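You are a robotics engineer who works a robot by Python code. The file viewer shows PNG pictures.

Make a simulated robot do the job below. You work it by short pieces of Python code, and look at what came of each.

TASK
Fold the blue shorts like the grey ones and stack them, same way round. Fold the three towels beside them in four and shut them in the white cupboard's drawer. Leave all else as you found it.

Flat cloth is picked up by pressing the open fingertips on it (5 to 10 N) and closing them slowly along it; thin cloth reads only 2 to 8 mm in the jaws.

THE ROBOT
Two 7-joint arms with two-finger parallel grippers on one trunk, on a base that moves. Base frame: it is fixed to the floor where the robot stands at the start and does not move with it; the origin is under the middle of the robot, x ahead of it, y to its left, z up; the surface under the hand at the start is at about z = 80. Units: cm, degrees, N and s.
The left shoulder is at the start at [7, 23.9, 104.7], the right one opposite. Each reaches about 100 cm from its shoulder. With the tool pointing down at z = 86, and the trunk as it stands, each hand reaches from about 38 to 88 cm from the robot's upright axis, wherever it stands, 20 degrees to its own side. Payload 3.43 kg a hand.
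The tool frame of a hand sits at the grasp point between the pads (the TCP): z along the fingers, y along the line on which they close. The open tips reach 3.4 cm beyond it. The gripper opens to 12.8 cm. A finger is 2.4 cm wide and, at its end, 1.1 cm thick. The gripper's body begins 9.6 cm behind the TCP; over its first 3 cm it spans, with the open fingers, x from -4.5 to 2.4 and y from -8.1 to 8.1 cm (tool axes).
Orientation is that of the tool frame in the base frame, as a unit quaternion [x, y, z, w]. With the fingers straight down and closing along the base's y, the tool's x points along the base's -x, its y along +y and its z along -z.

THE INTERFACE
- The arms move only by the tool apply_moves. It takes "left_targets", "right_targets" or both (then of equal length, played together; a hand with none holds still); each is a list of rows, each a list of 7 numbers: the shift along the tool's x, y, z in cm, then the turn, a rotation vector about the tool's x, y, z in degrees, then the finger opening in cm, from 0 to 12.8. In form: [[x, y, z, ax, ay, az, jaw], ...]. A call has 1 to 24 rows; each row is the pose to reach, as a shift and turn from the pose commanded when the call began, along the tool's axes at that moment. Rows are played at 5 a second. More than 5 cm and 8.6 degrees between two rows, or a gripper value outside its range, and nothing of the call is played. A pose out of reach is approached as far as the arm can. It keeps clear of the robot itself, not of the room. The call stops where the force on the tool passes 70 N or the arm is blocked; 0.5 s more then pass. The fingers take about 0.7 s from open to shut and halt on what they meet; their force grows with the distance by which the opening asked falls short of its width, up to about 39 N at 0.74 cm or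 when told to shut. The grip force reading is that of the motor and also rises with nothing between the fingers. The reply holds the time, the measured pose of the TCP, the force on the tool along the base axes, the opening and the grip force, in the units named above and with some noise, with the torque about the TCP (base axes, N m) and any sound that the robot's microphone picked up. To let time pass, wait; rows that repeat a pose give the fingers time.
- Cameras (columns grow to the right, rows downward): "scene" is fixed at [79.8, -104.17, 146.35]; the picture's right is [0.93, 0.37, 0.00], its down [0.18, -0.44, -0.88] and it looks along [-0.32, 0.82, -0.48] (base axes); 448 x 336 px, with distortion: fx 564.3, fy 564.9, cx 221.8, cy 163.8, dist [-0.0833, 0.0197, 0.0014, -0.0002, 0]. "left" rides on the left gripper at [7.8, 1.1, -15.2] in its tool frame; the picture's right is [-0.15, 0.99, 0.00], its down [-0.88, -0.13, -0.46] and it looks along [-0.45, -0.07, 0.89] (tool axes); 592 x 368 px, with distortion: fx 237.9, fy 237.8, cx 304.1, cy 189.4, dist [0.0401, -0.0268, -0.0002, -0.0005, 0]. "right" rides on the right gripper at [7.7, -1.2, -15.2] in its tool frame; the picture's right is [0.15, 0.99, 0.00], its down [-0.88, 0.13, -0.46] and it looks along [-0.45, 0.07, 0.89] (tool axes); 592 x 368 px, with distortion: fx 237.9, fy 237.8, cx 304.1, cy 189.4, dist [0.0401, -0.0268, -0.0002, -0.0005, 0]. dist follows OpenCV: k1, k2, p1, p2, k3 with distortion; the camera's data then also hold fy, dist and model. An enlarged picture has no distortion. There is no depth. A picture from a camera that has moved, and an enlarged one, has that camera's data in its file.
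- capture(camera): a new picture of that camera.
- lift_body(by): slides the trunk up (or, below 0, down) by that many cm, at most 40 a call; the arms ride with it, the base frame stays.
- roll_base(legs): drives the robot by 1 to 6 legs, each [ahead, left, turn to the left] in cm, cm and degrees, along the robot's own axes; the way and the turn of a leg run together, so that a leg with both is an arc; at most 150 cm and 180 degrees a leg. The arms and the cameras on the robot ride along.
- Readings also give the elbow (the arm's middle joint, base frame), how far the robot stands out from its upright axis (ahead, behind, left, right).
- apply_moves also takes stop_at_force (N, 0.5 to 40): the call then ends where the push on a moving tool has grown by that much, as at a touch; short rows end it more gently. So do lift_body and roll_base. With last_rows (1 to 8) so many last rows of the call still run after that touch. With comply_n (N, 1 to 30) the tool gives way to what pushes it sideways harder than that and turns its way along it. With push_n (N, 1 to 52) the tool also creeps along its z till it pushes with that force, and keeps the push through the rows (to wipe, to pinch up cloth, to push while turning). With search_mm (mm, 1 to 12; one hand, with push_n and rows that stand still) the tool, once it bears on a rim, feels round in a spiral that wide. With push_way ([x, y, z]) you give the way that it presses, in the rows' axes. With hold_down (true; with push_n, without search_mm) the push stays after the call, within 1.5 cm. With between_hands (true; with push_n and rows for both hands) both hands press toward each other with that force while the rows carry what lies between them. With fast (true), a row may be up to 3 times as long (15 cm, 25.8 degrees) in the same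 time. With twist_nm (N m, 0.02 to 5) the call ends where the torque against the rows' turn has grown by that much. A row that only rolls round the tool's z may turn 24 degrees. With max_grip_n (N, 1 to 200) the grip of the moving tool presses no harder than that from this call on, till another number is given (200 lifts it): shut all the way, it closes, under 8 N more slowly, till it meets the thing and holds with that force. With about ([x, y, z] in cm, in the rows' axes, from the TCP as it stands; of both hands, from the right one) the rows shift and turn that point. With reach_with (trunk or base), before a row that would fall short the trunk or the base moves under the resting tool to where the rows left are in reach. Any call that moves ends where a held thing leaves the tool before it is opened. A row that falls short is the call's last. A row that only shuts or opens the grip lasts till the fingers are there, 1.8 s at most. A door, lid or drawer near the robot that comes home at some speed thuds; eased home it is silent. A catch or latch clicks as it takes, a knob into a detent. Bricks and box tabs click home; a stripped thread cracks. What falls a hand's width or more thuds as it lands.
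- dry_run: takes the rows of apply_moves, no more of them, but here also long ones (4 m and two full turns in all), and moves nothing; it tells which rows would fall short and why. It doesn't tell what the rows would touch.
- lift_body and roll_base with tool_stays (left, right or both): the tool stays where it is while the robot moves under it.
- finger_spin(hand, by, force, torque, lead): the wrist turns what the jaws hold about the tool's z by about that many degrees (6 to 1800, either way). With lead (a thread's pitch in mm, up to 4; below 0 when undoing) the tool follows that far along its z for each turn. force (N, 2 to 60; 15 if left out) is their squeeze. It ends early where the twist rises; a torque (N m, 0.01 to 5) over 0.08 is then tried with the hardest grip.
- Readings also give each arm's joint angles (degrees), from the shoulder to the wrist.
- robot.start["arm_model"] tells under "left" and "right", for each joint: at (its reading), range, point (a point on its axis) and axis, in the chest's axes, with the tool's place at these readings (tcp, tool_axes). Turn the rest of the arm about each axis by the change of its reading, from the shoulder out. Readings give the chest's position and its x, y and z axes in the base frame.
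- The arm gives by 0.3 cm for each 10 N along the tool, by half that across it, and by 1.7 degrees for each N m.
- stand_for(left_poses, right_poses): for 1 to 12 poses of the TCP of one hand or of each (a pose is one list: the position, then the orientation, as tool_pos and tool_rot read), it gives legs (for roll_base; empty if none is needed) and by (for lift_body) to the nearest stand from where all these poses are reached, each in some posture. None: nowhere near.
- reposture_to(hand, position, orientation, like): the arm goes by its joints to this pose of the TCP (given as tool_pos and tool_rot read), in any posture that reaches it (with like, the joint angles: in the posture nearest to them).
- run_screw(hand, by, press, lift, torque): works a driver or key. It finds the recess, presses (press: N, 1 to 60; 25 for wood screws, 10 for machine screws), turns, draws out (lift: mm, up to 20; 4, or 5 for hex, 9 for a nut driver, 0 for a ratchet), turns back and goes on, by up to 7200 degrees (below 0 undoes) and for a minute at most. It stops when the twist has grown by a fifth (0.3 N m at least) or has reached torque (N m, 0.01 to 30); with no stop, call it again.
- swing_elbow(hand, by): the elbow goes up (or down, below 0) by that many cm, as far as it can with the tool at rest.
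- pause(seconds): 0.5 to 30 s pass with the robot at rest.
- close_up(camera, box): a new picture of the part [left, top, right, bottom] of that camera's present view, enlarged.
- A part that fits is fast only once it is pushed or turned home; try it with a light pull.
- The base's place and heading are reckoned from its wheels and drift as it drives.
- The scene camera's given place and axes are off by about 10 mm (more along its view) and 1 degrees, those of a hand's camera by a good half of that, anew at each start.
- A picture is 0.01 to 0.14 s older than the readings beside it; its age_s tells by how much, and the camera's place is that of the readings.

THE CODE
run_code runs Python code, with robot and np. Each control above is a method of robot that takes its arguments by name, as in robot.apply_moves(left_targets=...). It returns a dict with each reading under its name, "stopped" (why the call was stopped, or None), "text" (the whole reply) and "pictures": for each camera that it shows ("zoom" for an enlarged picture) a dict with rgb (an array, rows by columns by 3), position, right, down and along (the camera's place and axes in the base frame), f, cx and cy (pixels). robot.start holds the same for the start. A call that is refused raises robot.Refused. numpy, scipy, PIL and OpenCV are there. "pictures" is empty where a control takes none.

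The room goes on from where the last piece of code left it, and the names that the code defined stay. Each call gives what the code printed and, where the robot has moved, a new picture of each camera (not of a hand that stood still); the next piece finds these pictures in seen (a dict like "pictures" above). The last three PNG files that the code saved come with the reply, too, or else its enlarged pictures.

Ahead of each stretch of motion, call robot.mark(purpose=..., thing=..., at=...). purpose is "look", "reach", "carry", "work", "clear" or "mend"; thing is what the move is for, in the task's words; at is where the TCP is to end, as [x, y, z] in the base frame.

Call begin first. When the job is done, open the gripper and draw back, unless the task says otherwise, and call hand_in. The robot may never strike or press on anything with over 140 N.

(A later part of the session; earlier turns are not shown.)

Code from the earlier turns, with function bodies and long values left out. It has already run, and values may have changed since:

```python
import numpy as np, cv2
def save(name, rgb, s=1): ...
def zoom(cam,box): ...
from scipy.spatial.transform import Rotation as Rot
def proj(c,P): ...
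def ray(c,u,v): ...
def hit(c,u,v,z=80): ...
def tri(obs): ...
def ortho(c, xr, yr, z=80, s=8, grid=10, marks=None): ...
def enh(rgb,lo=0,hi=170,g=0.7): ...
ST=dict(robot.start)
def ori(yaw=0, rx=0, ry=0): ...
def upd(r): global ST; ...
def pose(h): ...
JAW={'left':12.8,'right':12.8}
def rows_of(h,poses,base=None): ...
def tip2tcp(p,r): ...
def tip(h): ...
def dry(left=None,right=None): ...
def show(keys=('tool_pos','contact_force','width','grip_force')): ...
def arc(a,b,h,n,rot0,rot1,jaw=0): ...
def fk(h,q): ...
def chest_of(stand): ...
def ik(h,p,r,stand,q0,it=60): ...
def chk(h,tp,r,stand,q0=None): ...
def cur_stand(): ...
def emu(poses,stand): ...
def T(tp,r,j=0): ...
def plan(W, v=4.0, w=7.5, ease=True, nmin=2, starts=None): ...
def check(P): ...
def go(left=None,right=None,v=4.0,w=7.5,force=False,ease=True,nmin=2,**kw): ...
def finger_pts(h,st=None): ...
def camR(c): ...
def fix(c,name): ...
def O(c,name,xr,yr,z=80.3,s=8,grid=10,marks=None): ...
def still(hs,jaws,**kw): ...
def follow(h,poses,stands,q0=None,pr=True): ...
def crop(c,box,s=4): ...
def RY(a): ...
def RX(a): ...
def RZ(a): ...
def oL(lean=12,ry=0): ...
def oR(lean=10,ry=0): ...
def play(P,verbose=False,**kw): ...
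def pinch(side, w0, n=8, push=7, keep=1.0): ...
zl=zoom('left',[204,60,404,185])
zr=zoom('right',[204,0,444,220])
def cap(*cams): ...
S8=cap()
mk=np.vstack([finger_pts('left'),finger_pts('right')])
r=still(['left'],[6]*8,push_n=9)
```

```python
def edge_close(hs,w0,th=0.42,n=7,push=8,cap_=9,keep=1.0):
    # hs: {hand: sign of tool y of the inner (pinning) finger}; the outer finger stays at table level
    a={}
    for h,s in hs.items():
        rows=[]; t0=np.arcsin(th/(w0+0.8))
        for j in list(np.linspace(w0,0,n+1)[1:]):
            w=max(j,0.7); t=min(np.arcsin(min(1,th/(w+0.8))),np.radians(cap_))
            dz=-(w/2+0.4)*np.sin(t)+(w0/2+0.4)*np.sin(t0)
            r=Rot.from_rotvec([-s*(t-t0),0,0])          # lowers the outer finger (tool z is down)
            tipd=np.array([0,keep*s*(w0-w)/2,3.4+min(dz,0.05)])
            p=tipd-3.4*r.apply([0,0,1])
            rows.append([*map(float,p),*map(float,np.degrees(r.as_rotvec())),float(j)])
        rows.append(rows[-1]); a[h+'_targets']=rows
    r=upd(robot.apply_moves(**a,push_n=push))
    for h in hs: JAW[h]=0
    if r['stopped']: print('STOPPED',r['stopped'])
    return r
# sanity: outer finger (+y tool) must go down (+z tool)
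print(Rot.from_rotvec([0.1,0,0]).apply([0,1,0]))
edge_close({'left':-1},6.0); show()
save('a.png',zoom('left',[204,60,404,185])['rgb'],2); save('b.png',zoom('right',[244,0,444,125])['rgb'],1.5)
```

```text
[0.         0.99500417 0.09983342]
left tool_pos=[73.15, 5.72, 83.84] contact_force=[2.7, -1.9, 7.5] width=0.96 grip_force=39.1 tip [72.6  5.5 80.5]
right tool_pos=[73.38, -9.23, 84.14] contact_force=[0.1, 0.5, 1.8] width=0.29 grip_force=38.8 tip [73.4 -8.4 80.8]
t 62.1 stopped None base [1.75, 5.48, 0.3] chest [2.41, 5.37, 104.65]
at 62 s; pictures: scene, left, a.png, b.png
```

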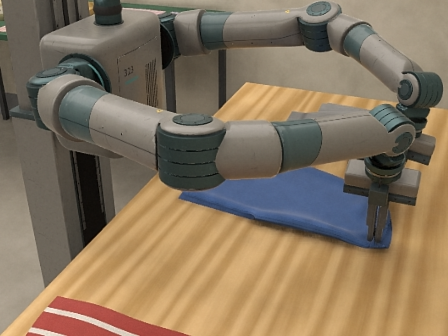

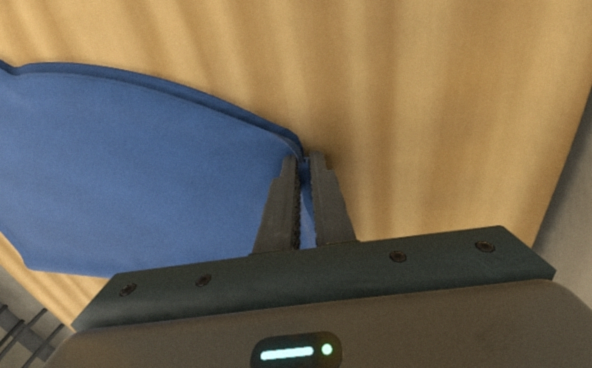

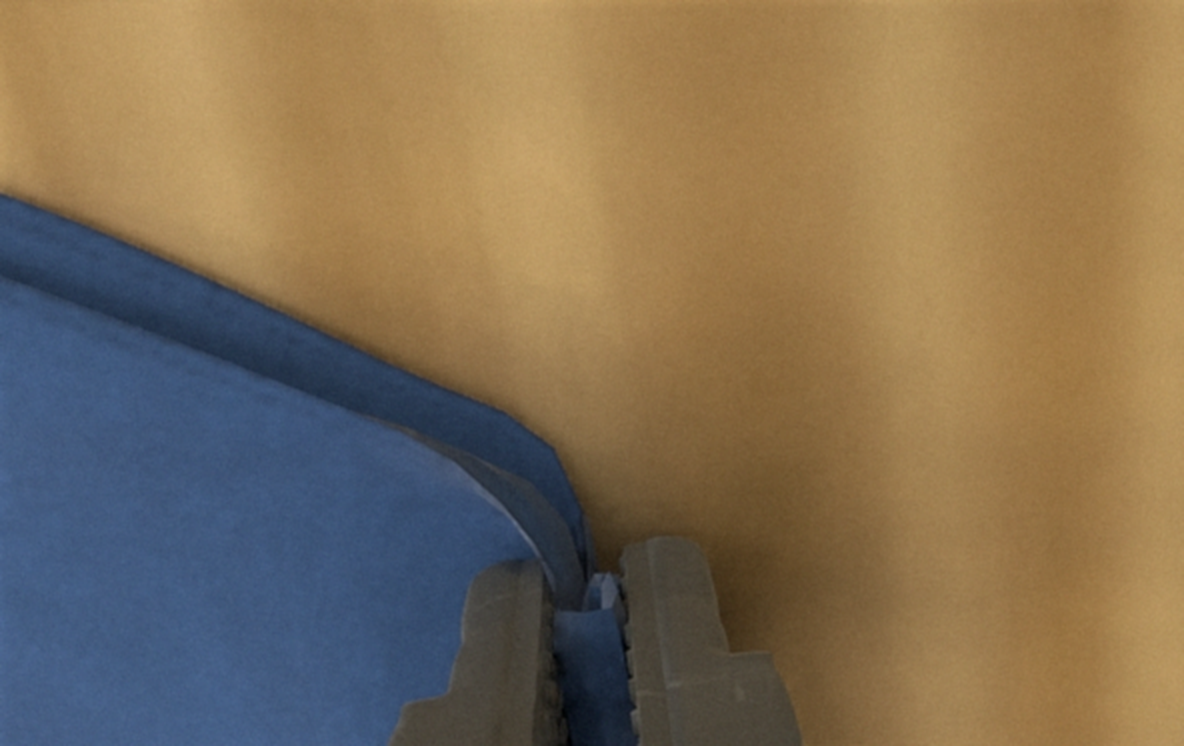

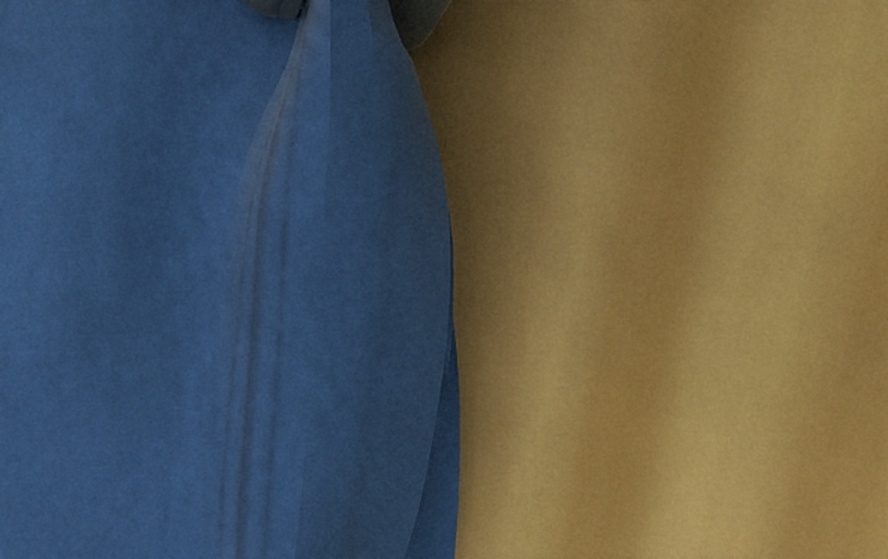

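```python
tl=tip('left')+[0,0,0.5]
go(left=[(tl,oL(8,5),0),(tl,oL(14,2),0),(tl,oL(15,2),0)],right=[([74,-8.4,81.6],oR(12),2.0),([75.1,-8.9,83.3],oR(5,3),6.2),([75.1,-9.2,82.6],oR(3,3.5),6.2)],v=1.5,w=4); show()
S9=cap('right'); mk=finger_pts('right')
save('a.png',O(S9['right'],'right',(62,86),(-16,12),z=80.8,s=20,grid=2,marks=mk))
```

```text
left tool_pos=[72.67, 6.5, 84.09] contact_force=[1.3, -2.2, 5.1] width=0.96 grip_force=39.0 tip [72.6  5.6 80.8]
right tool_pos=[75.35, -9.32, 85.93] contact_force=[-0.5, 0.6, 0.2] width=6.19 grip_force=0.0 tip [75.2 -9.2 82.5]
t 64.1 stopped None base [1.75, 5.48, 0.3] chest [2.44, 5.41, 104.65]
at 64 s; pictures: scene, right, left, a.png
```

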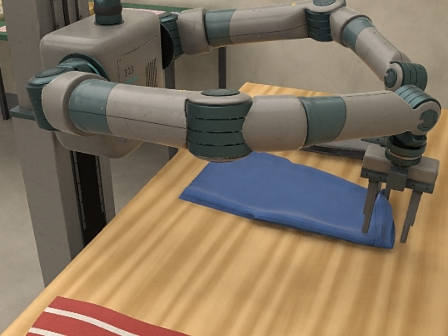

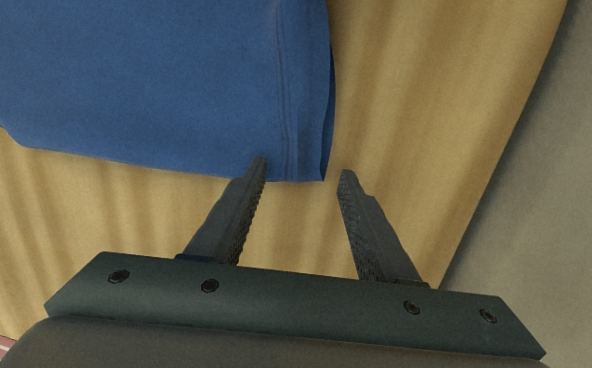

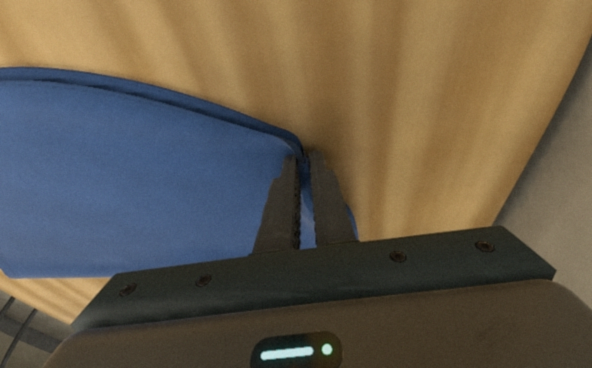

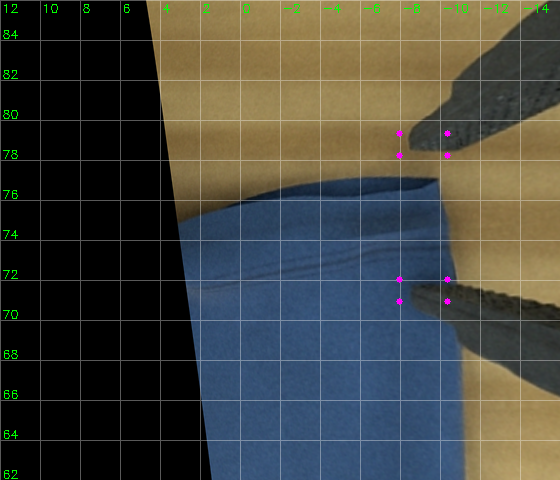

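```python
go(right=[([74.9,-8.4,81.3],oR(3,3.5),6.0),([74.9,-8.4,80.45],oR(3,3.5),6.0)],v=1.2,w=4)
print(ST['right_contact_force'],ST['right_torque'])
r=still(['right'],[6]*6,push_n=8); print(r['right_contact_force'],r['right_torque'],tip('right'))
if r['right_contact_force'][2]>4.5: edge_close({'right':-1},6.0)
show()
save('a.png',zoom('right',[204,60,404,185])['rgb'],2); save('b.png',zoom('scene',[335,190,420,260])['rgb'],1.5)
```

```text
[-1.2, 0.6, 1.2] [-0.09, -0.01, -0.01]
['left_mean force: [1.5, -2.22, 4.86]', 'right_mean force: [-0.42, -0.13, 4.96]']
[0.0, -0.5, 7.5] [-0.12, 0.11, 0.04] [74.86887373 -8.46680071 80.23112568]
left tool_pos=[72.66, 6.5, 84.08] contact_force=[0.9, -2.0, 5.3] width=0.96 grip_force=38.7 tip [72.6  5.6 80.8]
right tool_pos=[72.92, -8.59, 83.72] contact_force=[2.5, 0.5, 6.5] width=0.68 grip_force=25.7 tip [72.4 -8.4 80.4]
t 69.0 stopped None base [1.75, 5.48, 0.3] chest [2.41, 5.43, 104.65]
at 69 s; pictures: scene, right, a.png, b.png
```

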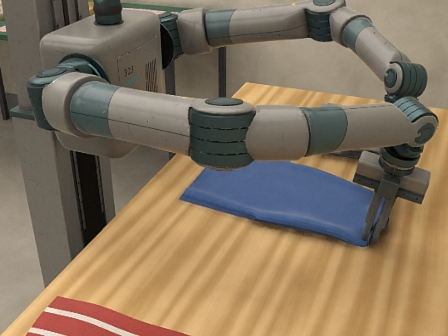

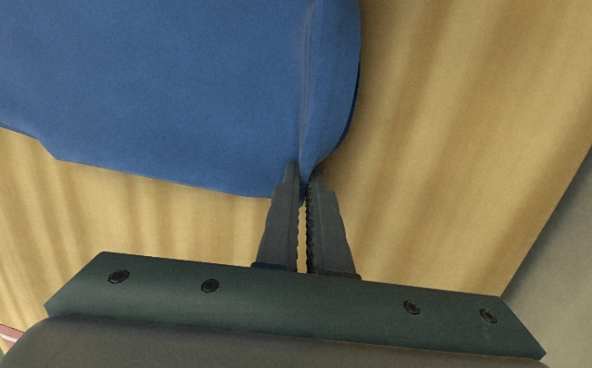

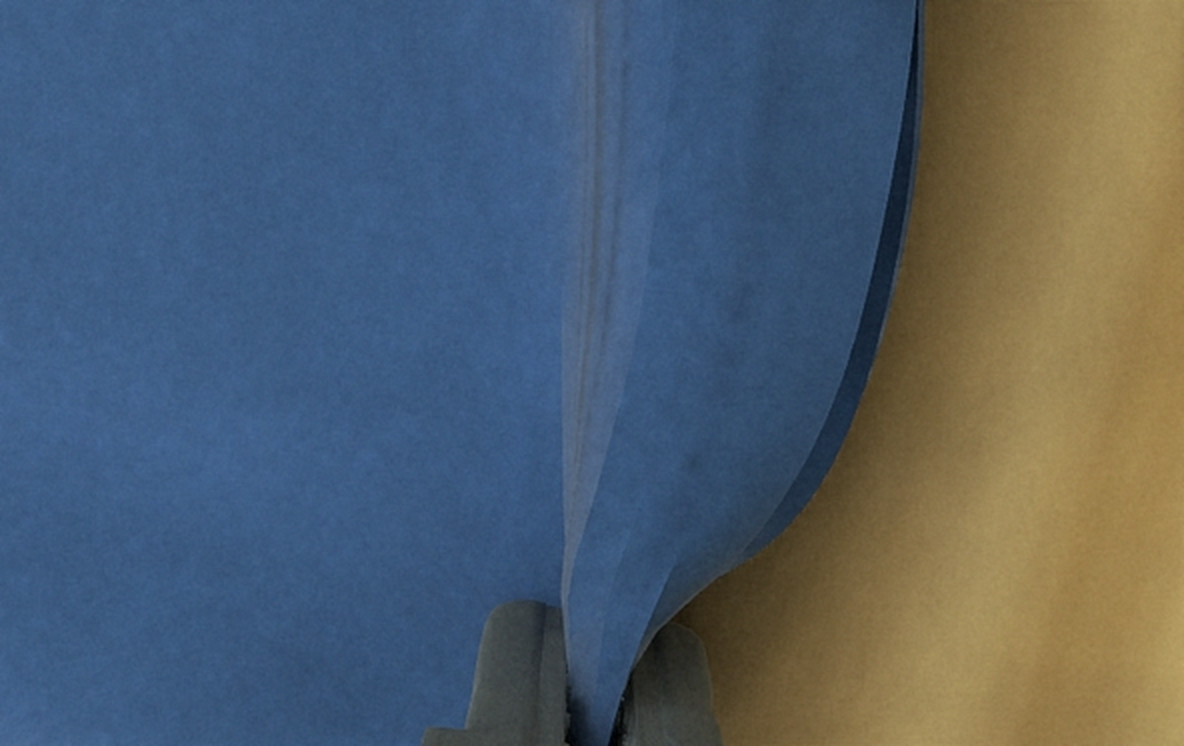

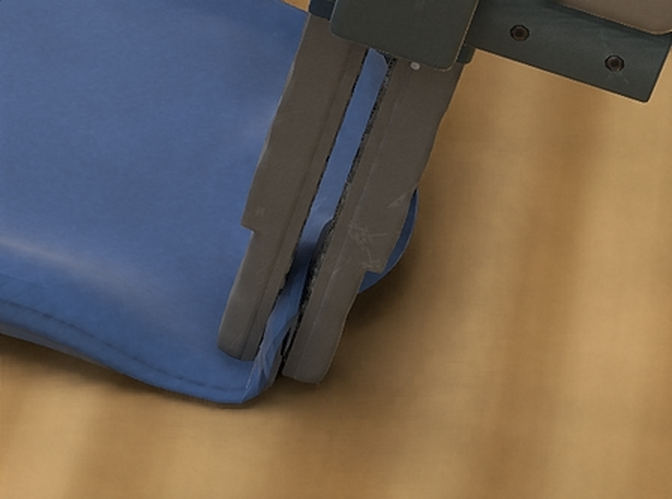

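```python
st=(-12.3,39,0,119.6)
def pair(x,z,ry,yl=41.1,yr=27.1,j=0): return ([x,yl,z],oL(10,ry),j),([x,yr,z],oR(8,ry),j)
path=[pair(46,127,-30),pair(58,120,-25),pair(72,108,-25),pair(62,102,-40),pair(47,87,-55),pair(38,90,-50)]
dry(emu([T(*p[0]) for p in path],st),emu([T(*p[1]) for p in path],st))
robot.mark(purpose='carry',thing='blue shorts',at=[46,41,130])
a=[pair(71.5,86,-3,5.6,-8.4),pair(67,99,-15,5.6,-8.4),pair(60,112,-30,5.6,-8.4)]
go(left=[p[0] for p in a],right=[p[1] for p in a],v=3); show()
```

```text
right hand would fall short: row 5, 6 (row 5: joint 5 at its end (1 is at the shoulder); short by 3.9 cm and 3.0 degrees; the last pose is in reach with the trunk moved by 10.0 cm; with reach_with the robot looks for a place from which the rows are in reach)
left tool_pos=[58.56, 6.04, 114.8] contact_force=[0.0, 0.8, -1.3] width=0.94 grip_force=38.8 tip [ 60.2   5.5 111.9]
right tool_pos=[58.27, -9.1, 114.55] contact_force=[-0.4, 0.5, -1.0] width=0.65 grip_force=24.6 tip [ 59.9  -8.6 111.6]
t 72.3 stopped None base [1.75, 5.48, 0.3] chest [2.3, 5.4, 104.64]
at 72 s; pictures: scene, right, left
```

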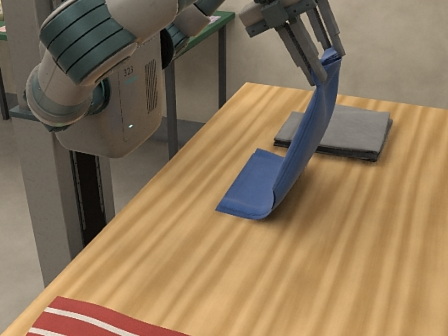

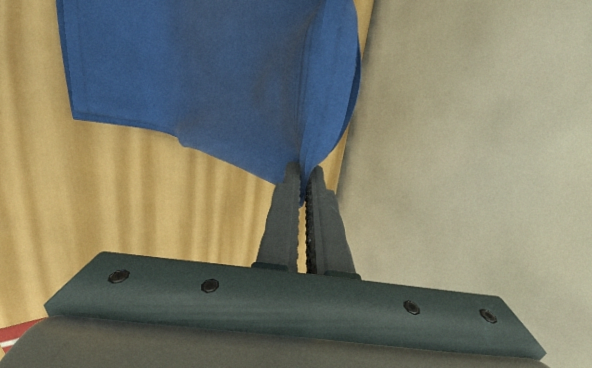

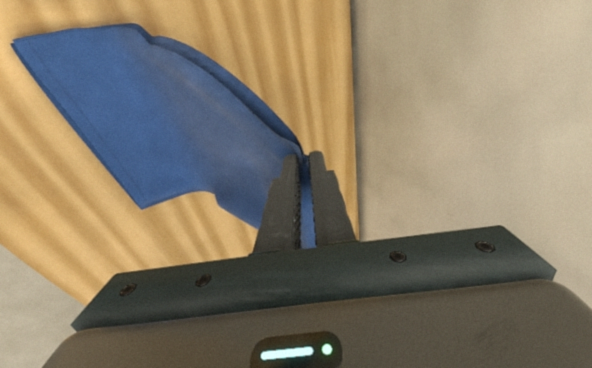

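```python
r=upd(robot.lift_body(by=16)); show()
save('a.png',zoom('scene',[220,0,400,220])['rgb'],1.5)
```

```text
left tool_pos=[58.61, 6.03, 130.71] contact_force=[-0.6, 0.4, -1.5] width=0.94 grip_force=38.2 tip [ 60.3   5.5 127.8]
right tool_pos=[58.28, -9.1, 130.49] contact_force=[-0.8, 0.4, -1.3] width=0.65 grip_force=24.3 tip [ 59.9  -8.6 127.6]
t 75.3 stopped None base [1.74, 5.48, 0.3] chest [2.41, 5.38, 120.66]
at 76 s; pictures: scene, right, left, a.png
```

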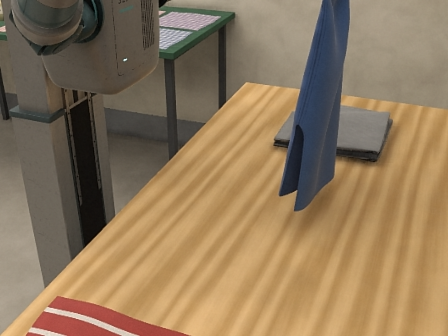

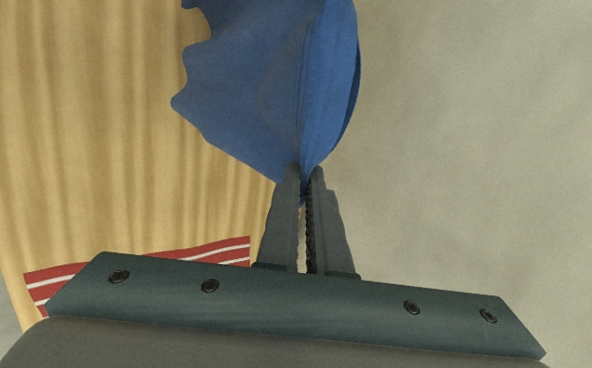

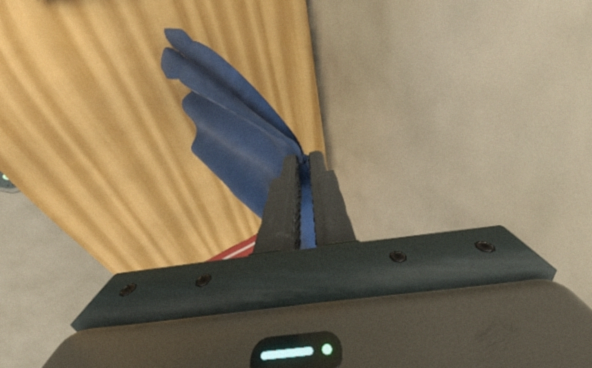

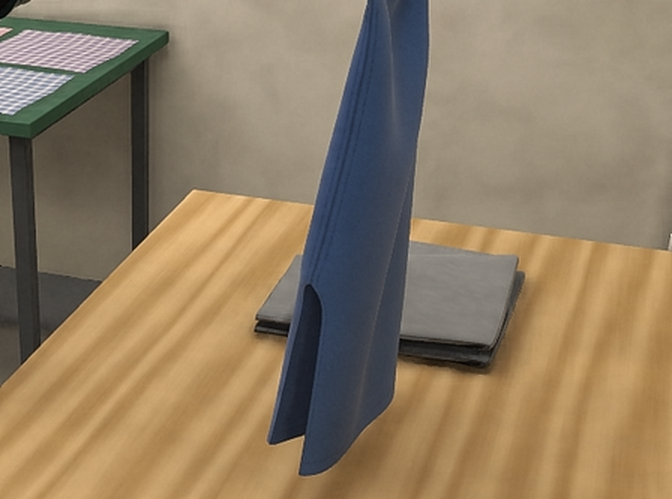

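```python
c=seen['scene']
print('green table corners',[hit(c,u,v,z).round(0) for (u,v) in((167,56),(236,12)) for z in(75,85)],'leg foot',hit(c,223,112,0).round(0),'table corner',hit(c,248,83,80).round(1))
for st in [(-19,40,0,120.6),(-19,36,0,120.6)]:
    path=[pair(39,127,-30),pair(45,120,-30),pair(70,114,-35),pair(72,106,-35),pair(62,101,-42),pair(48,87,-55),pair(39,90,-50)]
    dry(emu([T(*p[0]) for p in path],st),emu([T(*p[1]) for p in path],st))
```

```text
green table corners [array([-23.,  95.,  75.]), array([-9., 67., 85.]), array([-23., 177.,  75.]), array([ -9., 138.,  85.])] leg foot [-44. 212.   0.] table corner [22.4 65.  80. ]
right hand would fall short: row 6, 7 (row 6: joint 5 at its end (1 is at the shoulder); short by 2.6 cm and 2.0 degrees; another posture of the arm reaches the last pose; with reach_with the robot looks for a place from which the rows are in reach)
right hand would fall short: row 6, 7 (row 6: joint 5 at its end (1 is at the shoulder); short by 2.0 cm and 1.0 degrees; another posture of the arm reaches the last pose; with reach_with the robot looks for a place from which the rows are in reach)
at 79 s; pictures: scene
```

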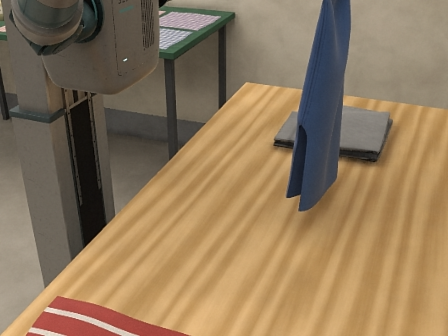

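```python
r=upd(robot.roll_base(legs=[[-20.5,35.4,0]])); show()
S10=cap()
save('a.png',np.hstack([O(S10['left'],'left',(20,80),(10,65),z=82.3,s=10),O(S10['right'],'right',(20,80),(10,65),z=82.3,s=10)]))
```

```text
left tool_pos=[37.77, 41.26, 130.74] contact_force=[0.1, -0.1, -1.0] width=0.94 grip_force=38.0 tip [ 39.4  40.7 127.8]
right tool_pos=[37.49, 26.15, 130.55] contact_force=[-0.6, 0.1, -0.8] width=0.65 grip_force=24.6 tip [ 39.2  26.6 127.6]
t 82.6 stopped None base [-18.73, 40.68, 0.9] chest [-18.4, 40.54, 120.66]
at 83 s; pictures: scene, right, left, a.png
```

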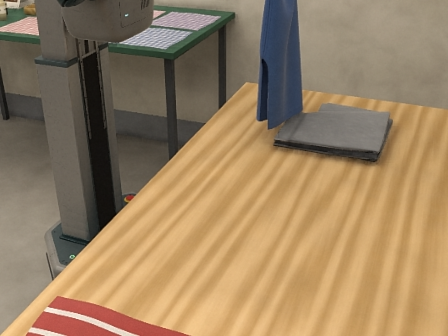

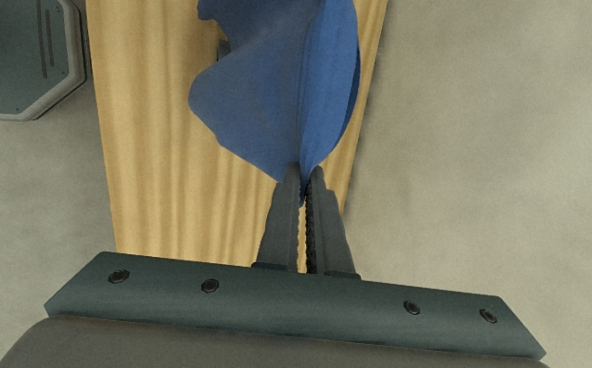

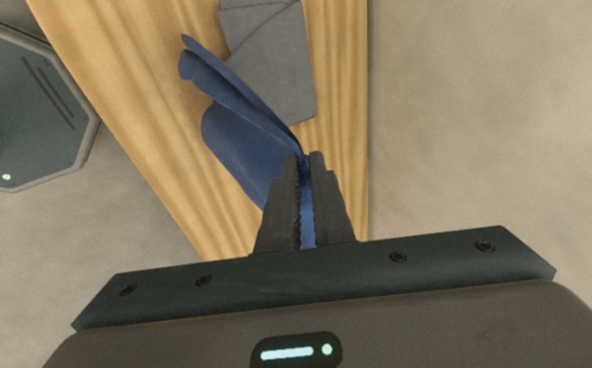

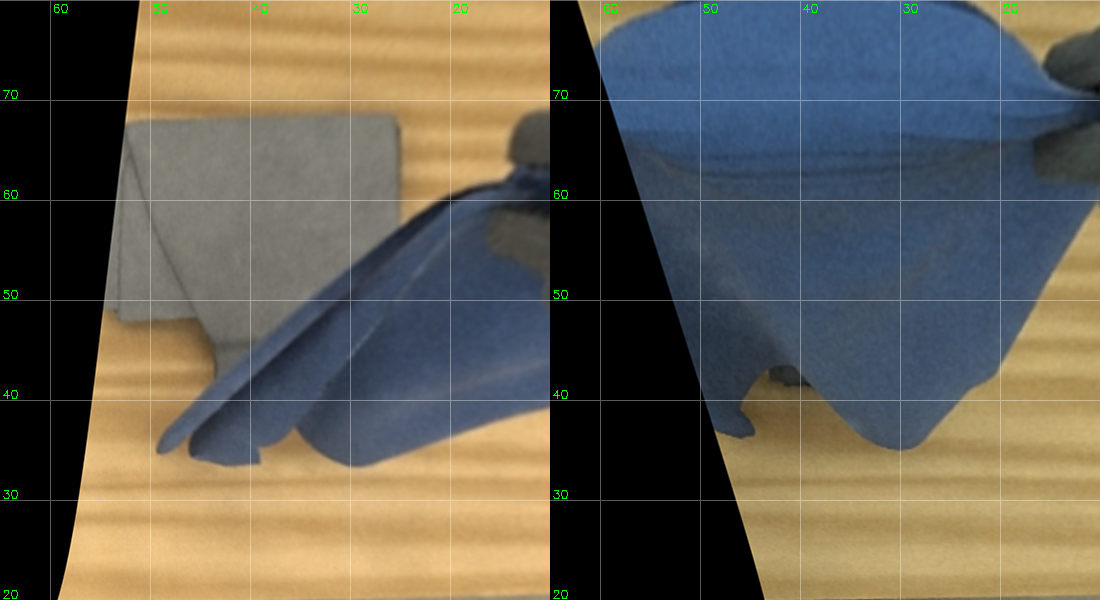

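```python
robot.mark(purpose='carry',thing='blue shorts',at=[68,41,117])
a=[pair(41,123,-30,41.0,26.8),pair(48,118,-30,41.2,27),pair(59,114.5,-33,41.4,27.2)]
go(left=[p[0] for p in a],right=[p[1] for p in a],v=2); show()
save('a.png',zoom('scene',[230,20,410,175])['rgb'],2)
```

```text
left tool_pos=[57.13, 42.0, 117.33] contact_force=[-0.3, -0.3, -1.2] width=0.94 grip_force=38.0 tip [ 58.9  41.4 114.5]
right tool_pos=[57.13, 26.74, 117.38] contact_force=[-0.8, 0.5, -0.6] width=0.65 grip_force=24.0 tip [ 59.   27.2 114.6]
t 87.6 stopped None base [-18.73, 40.67, 0.9] chest [-18.3, 40.58, 120.73]
at 88 s; pictures: scene, right, left, a.png
```

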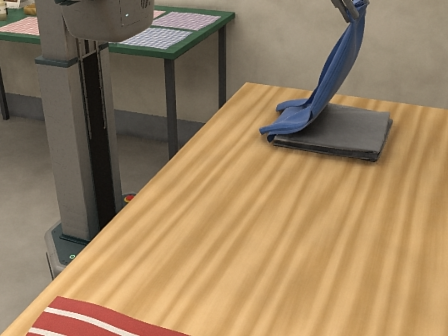

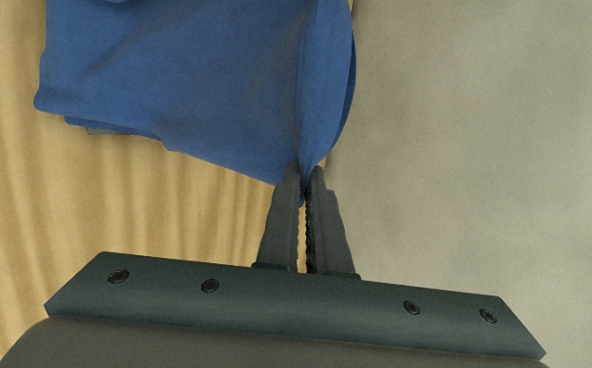

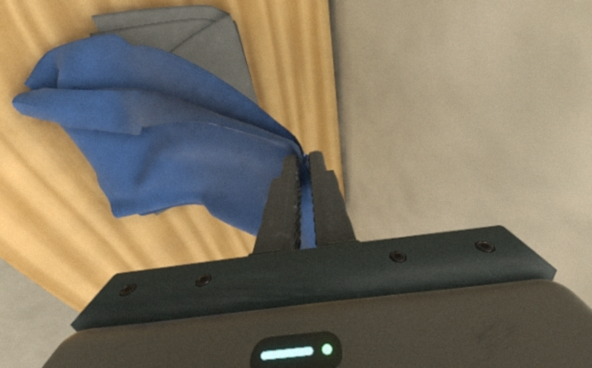

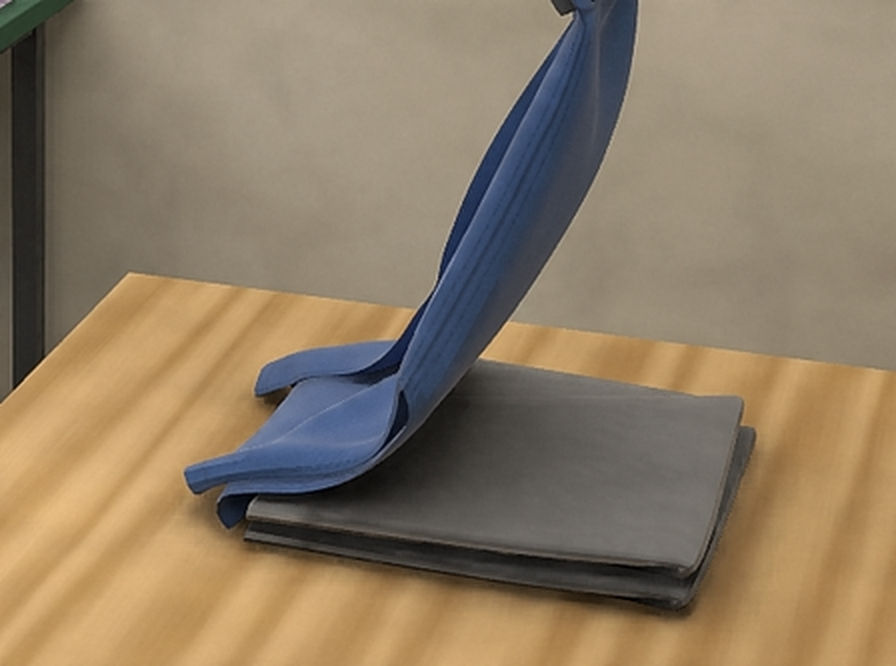

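```python
zl=zoom('left',[0,0,330,240]); zr=zoom('right',[20,0,380,220])
save('a.png',zl['rgb'],2); save('b.png',zr['rgb'],2)
save('c.png',O(seen['left'],'left',(25,75),(15,60),z=83,s=16,grid=5))
```

```text
at 88 s; pictures: a.png, b.png, c.png
```

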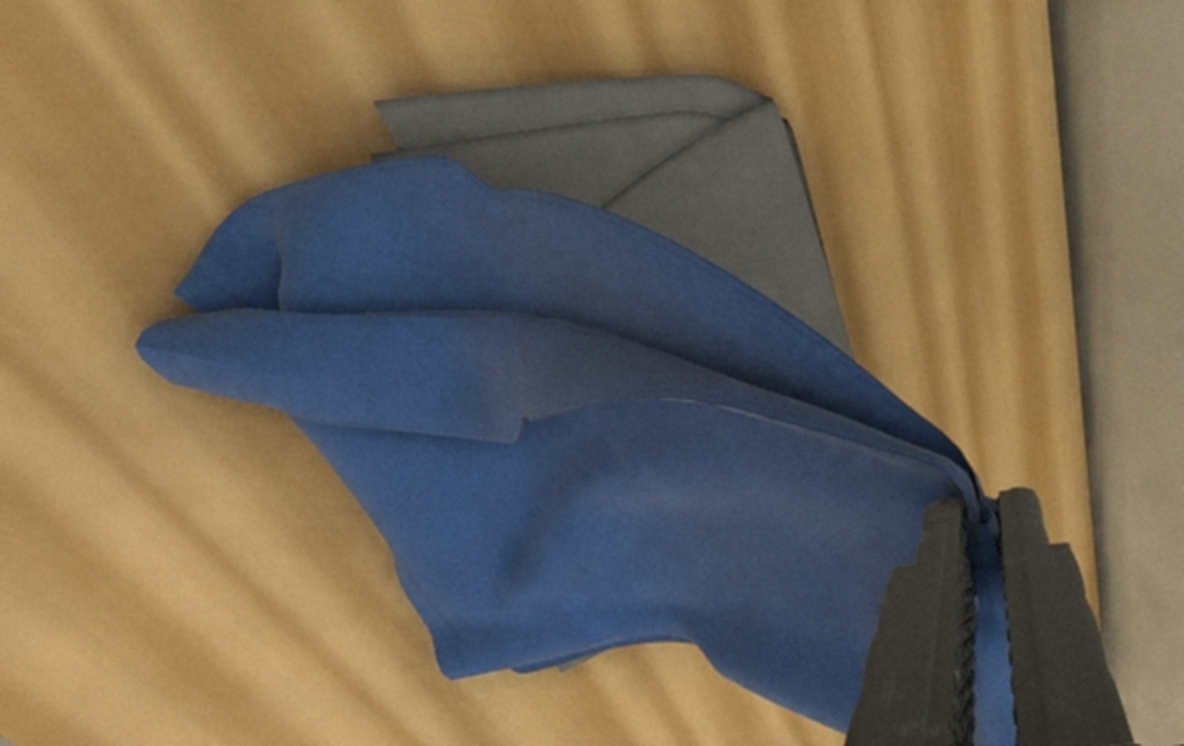

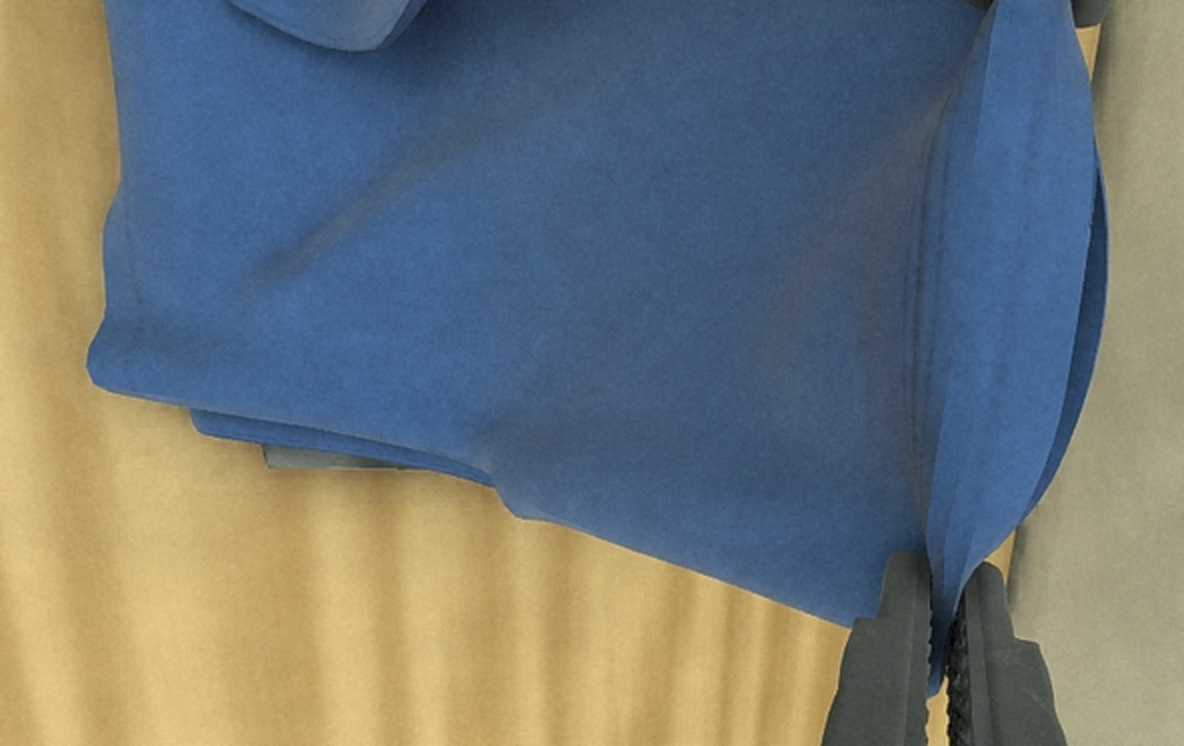

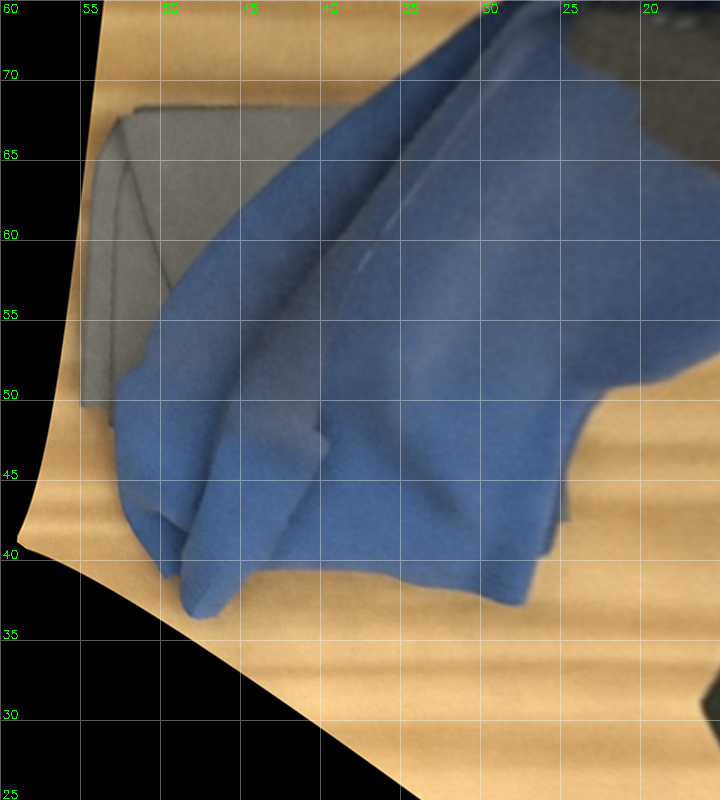

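```python
a=[pair(68,105,-38,41.4,27.2),pair(77,92.5,-46,41.4,27.2)]
go(left=[p[0] for p in a],right=[p[1] for p in a],v=2.5); show()
save('a.png',zoom('scene',[250,50,440,190])['rgb'],2)
```

```text
left tool_pos=[74.75, 41.95, 94.91] contact_force=[-2.0, 0.5, -0.1] width=0.88 grip_force=36.6 tip [77.2 41.3 92.6]
right tool_pos=[74.64, 26.76, 94.92] contact_force=[-0.8, 0.1, -0.2] width=0.65 grip_force=23.7 tip [77.1 27.2 92.6]
t 91.9 stopped None base [-18.73, 40.67, 0.9] chest [-18.21, 40.58, 120.66]
at 92 s; pictures: scene, right, left, a.png
```

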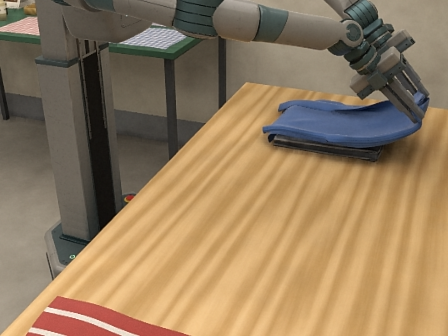

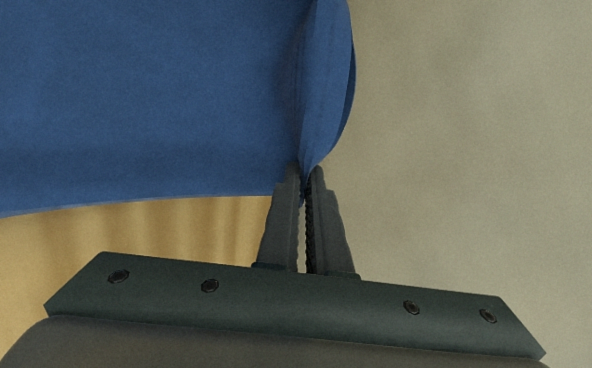

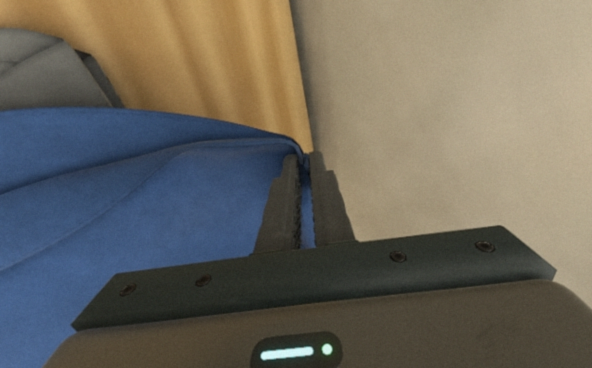

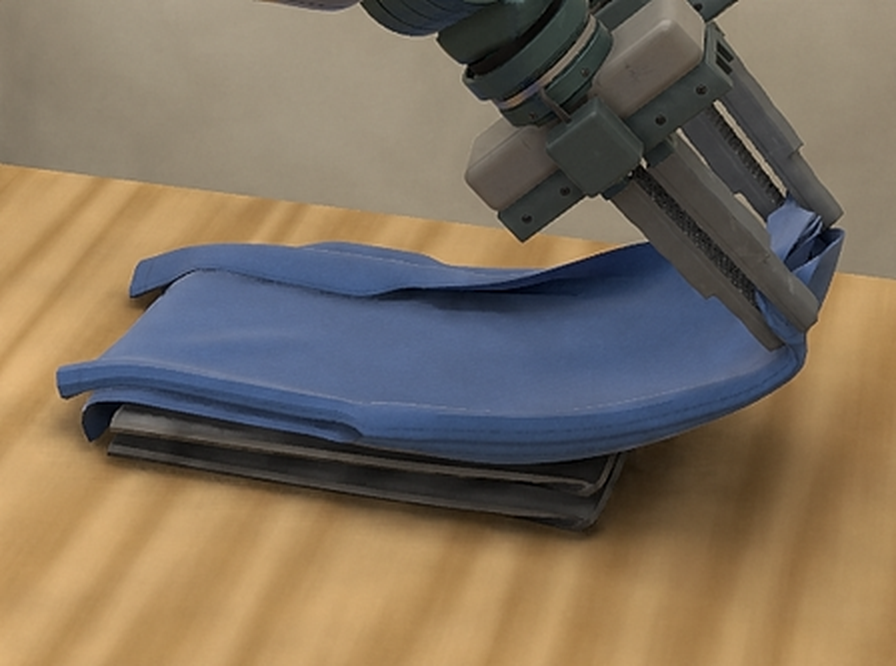

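```python
robot.mark(purpose='mend',thing='blue shorts',at=[49,56,87])
r=upd(robot.roll_base(legs=[[18,-16.5,0]],tool_stays='both')); show()
a=[pair(80,86,-32,41.4,27.2),pair(81,81.8,-18,41.4,27.2)]
go(left=[p[0] for p in a],right=[p[1] for p in a],v=2.5); show()
```

```text
left tool_pos=[74.27, 42.21, 94.97] contact_force=[-1.2, 0.5, -0.3] width=0.86 grip_force=36.7 tip [76.7 41.6 92.7]
right tool_pos=[74.25, 26.96, 94.98] contact_force=[-0.4, -0.1, -0.6] width=0.65 grip_force=24.0 tip [76.7 27.4 92.6]
t 97.4 stopped None base [-1.13, 24.92, 0.5] chest [-0.53, 24.57, 121.09]
left tool_pos=[79.99, 41.97, 84.96] contact_force=[-1.5, 0.3, 1.2] width=0.86 grip_force=36.8 tip [81.  41.4 81.8]
right tool_pos=[80.07, 26.65, 84.95] contact_force=[-1.2, 0.8, 0.3] width=0.65 grip_force=24.4 tip [81.1 27.1 81.8]
t 100.0 stopped None base [-1.14, 24.92, 0.5] chest [-0.46, 24.58, 121.03]
at 100 s; pictures: scene, right, left
```

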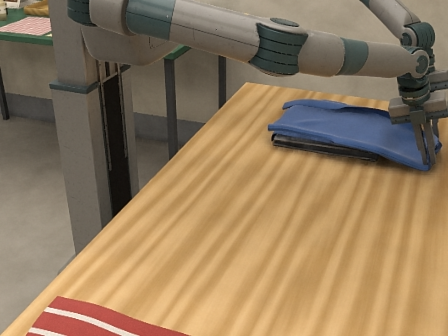

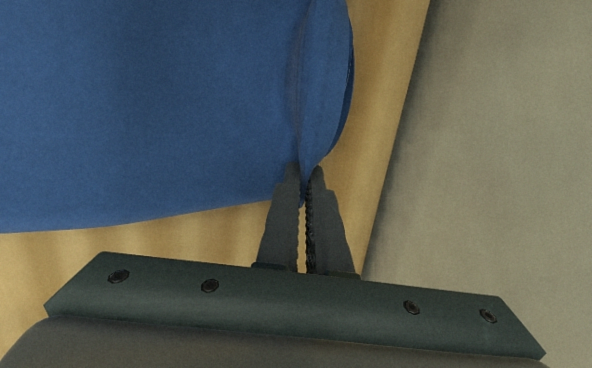

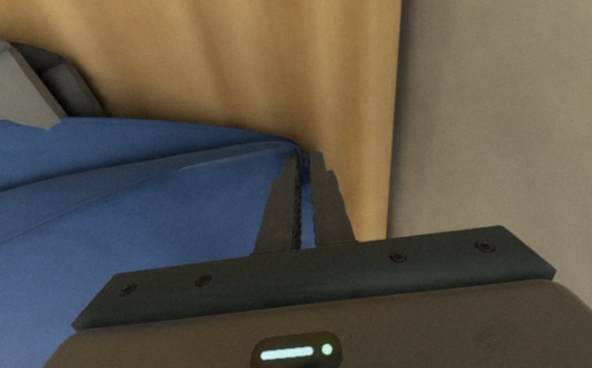

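```python
save('b.png',zoom('left',[0,20,200,200])['rgb'],1.5)
go(left=[([81.3,41.4,82.3],oL(10,-18),3.0),([80.5,41.5,88],oL(10,-16),5),([66,41,92],oL(8,-8),9),([52,38,90],oL(5,0),10)],v=4); show()
save('a.png',zoom('scene',[250,60,448,190])['rgb'],2)
```

```text
left tool_pos=[52.11, 38.24, 93.47] contact_force=[0.7, 0.0, 1.1] width=9.96 grip_force=0.2 tip [52.1 37.9 90.1]
right tool_pos=[80.09, 26.62, 84.94] contact_force=[-0.9, 0.8, -0.1] width=0.65 grip_force=24.4 tip [81.2 27.1 81.7]
t 103.4 stopped None base [-1.14, 24.92, 0.5] chest [-0.5, 24.58, 120.98]
at 103 s; pictures: scene, left, b.png, a.png
```

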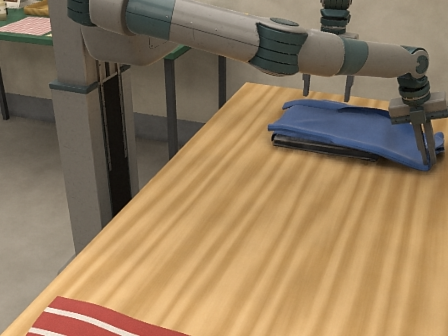

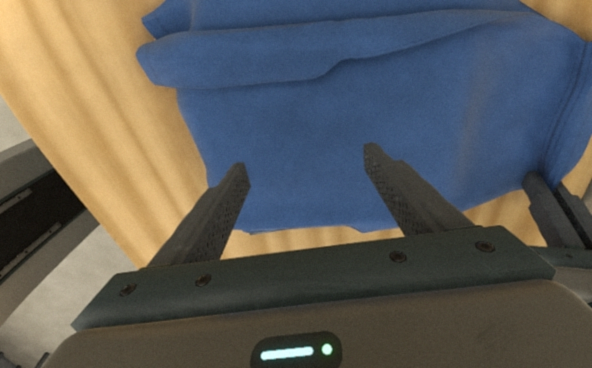

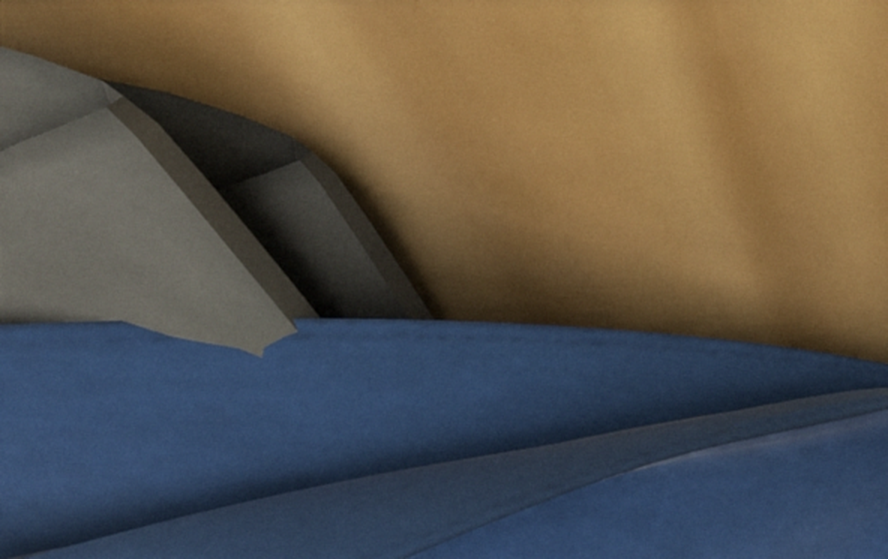

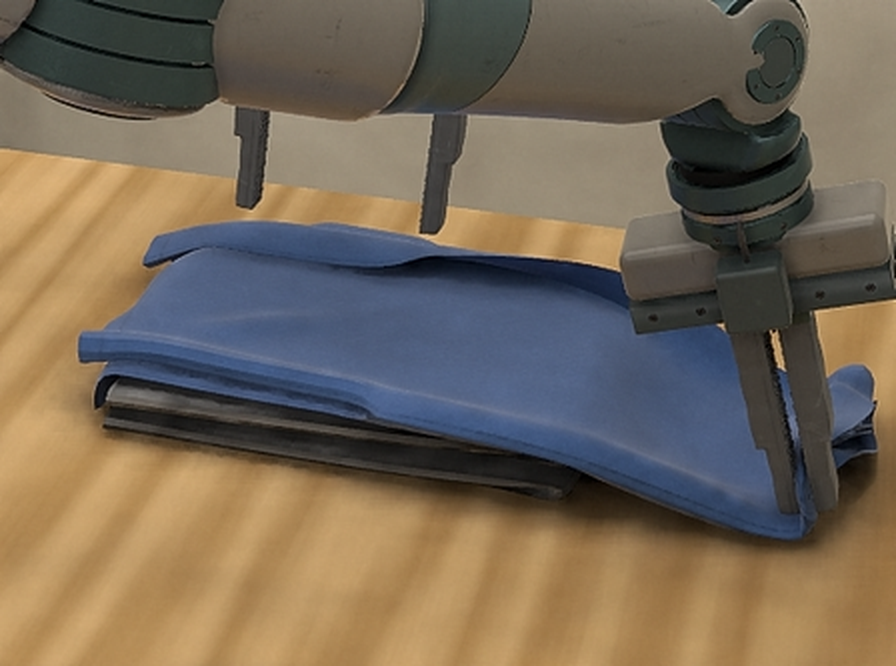

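```python
S11=dict(seen)
save('a.png',O(S11['left'],'left',(32,92),(15,60),z=83.5,s=14,grid=5,marks=finger_pts('left')))
zl=zoom('left',[120,0,420,187]); save('b.png',zl['rgb'],2)
zs=zoom('scene',[275,85,375,160]); save('c.png',zs['rgb'],2)
```

```text
at 103 s; pictures: a.png, b.png, c.png
```

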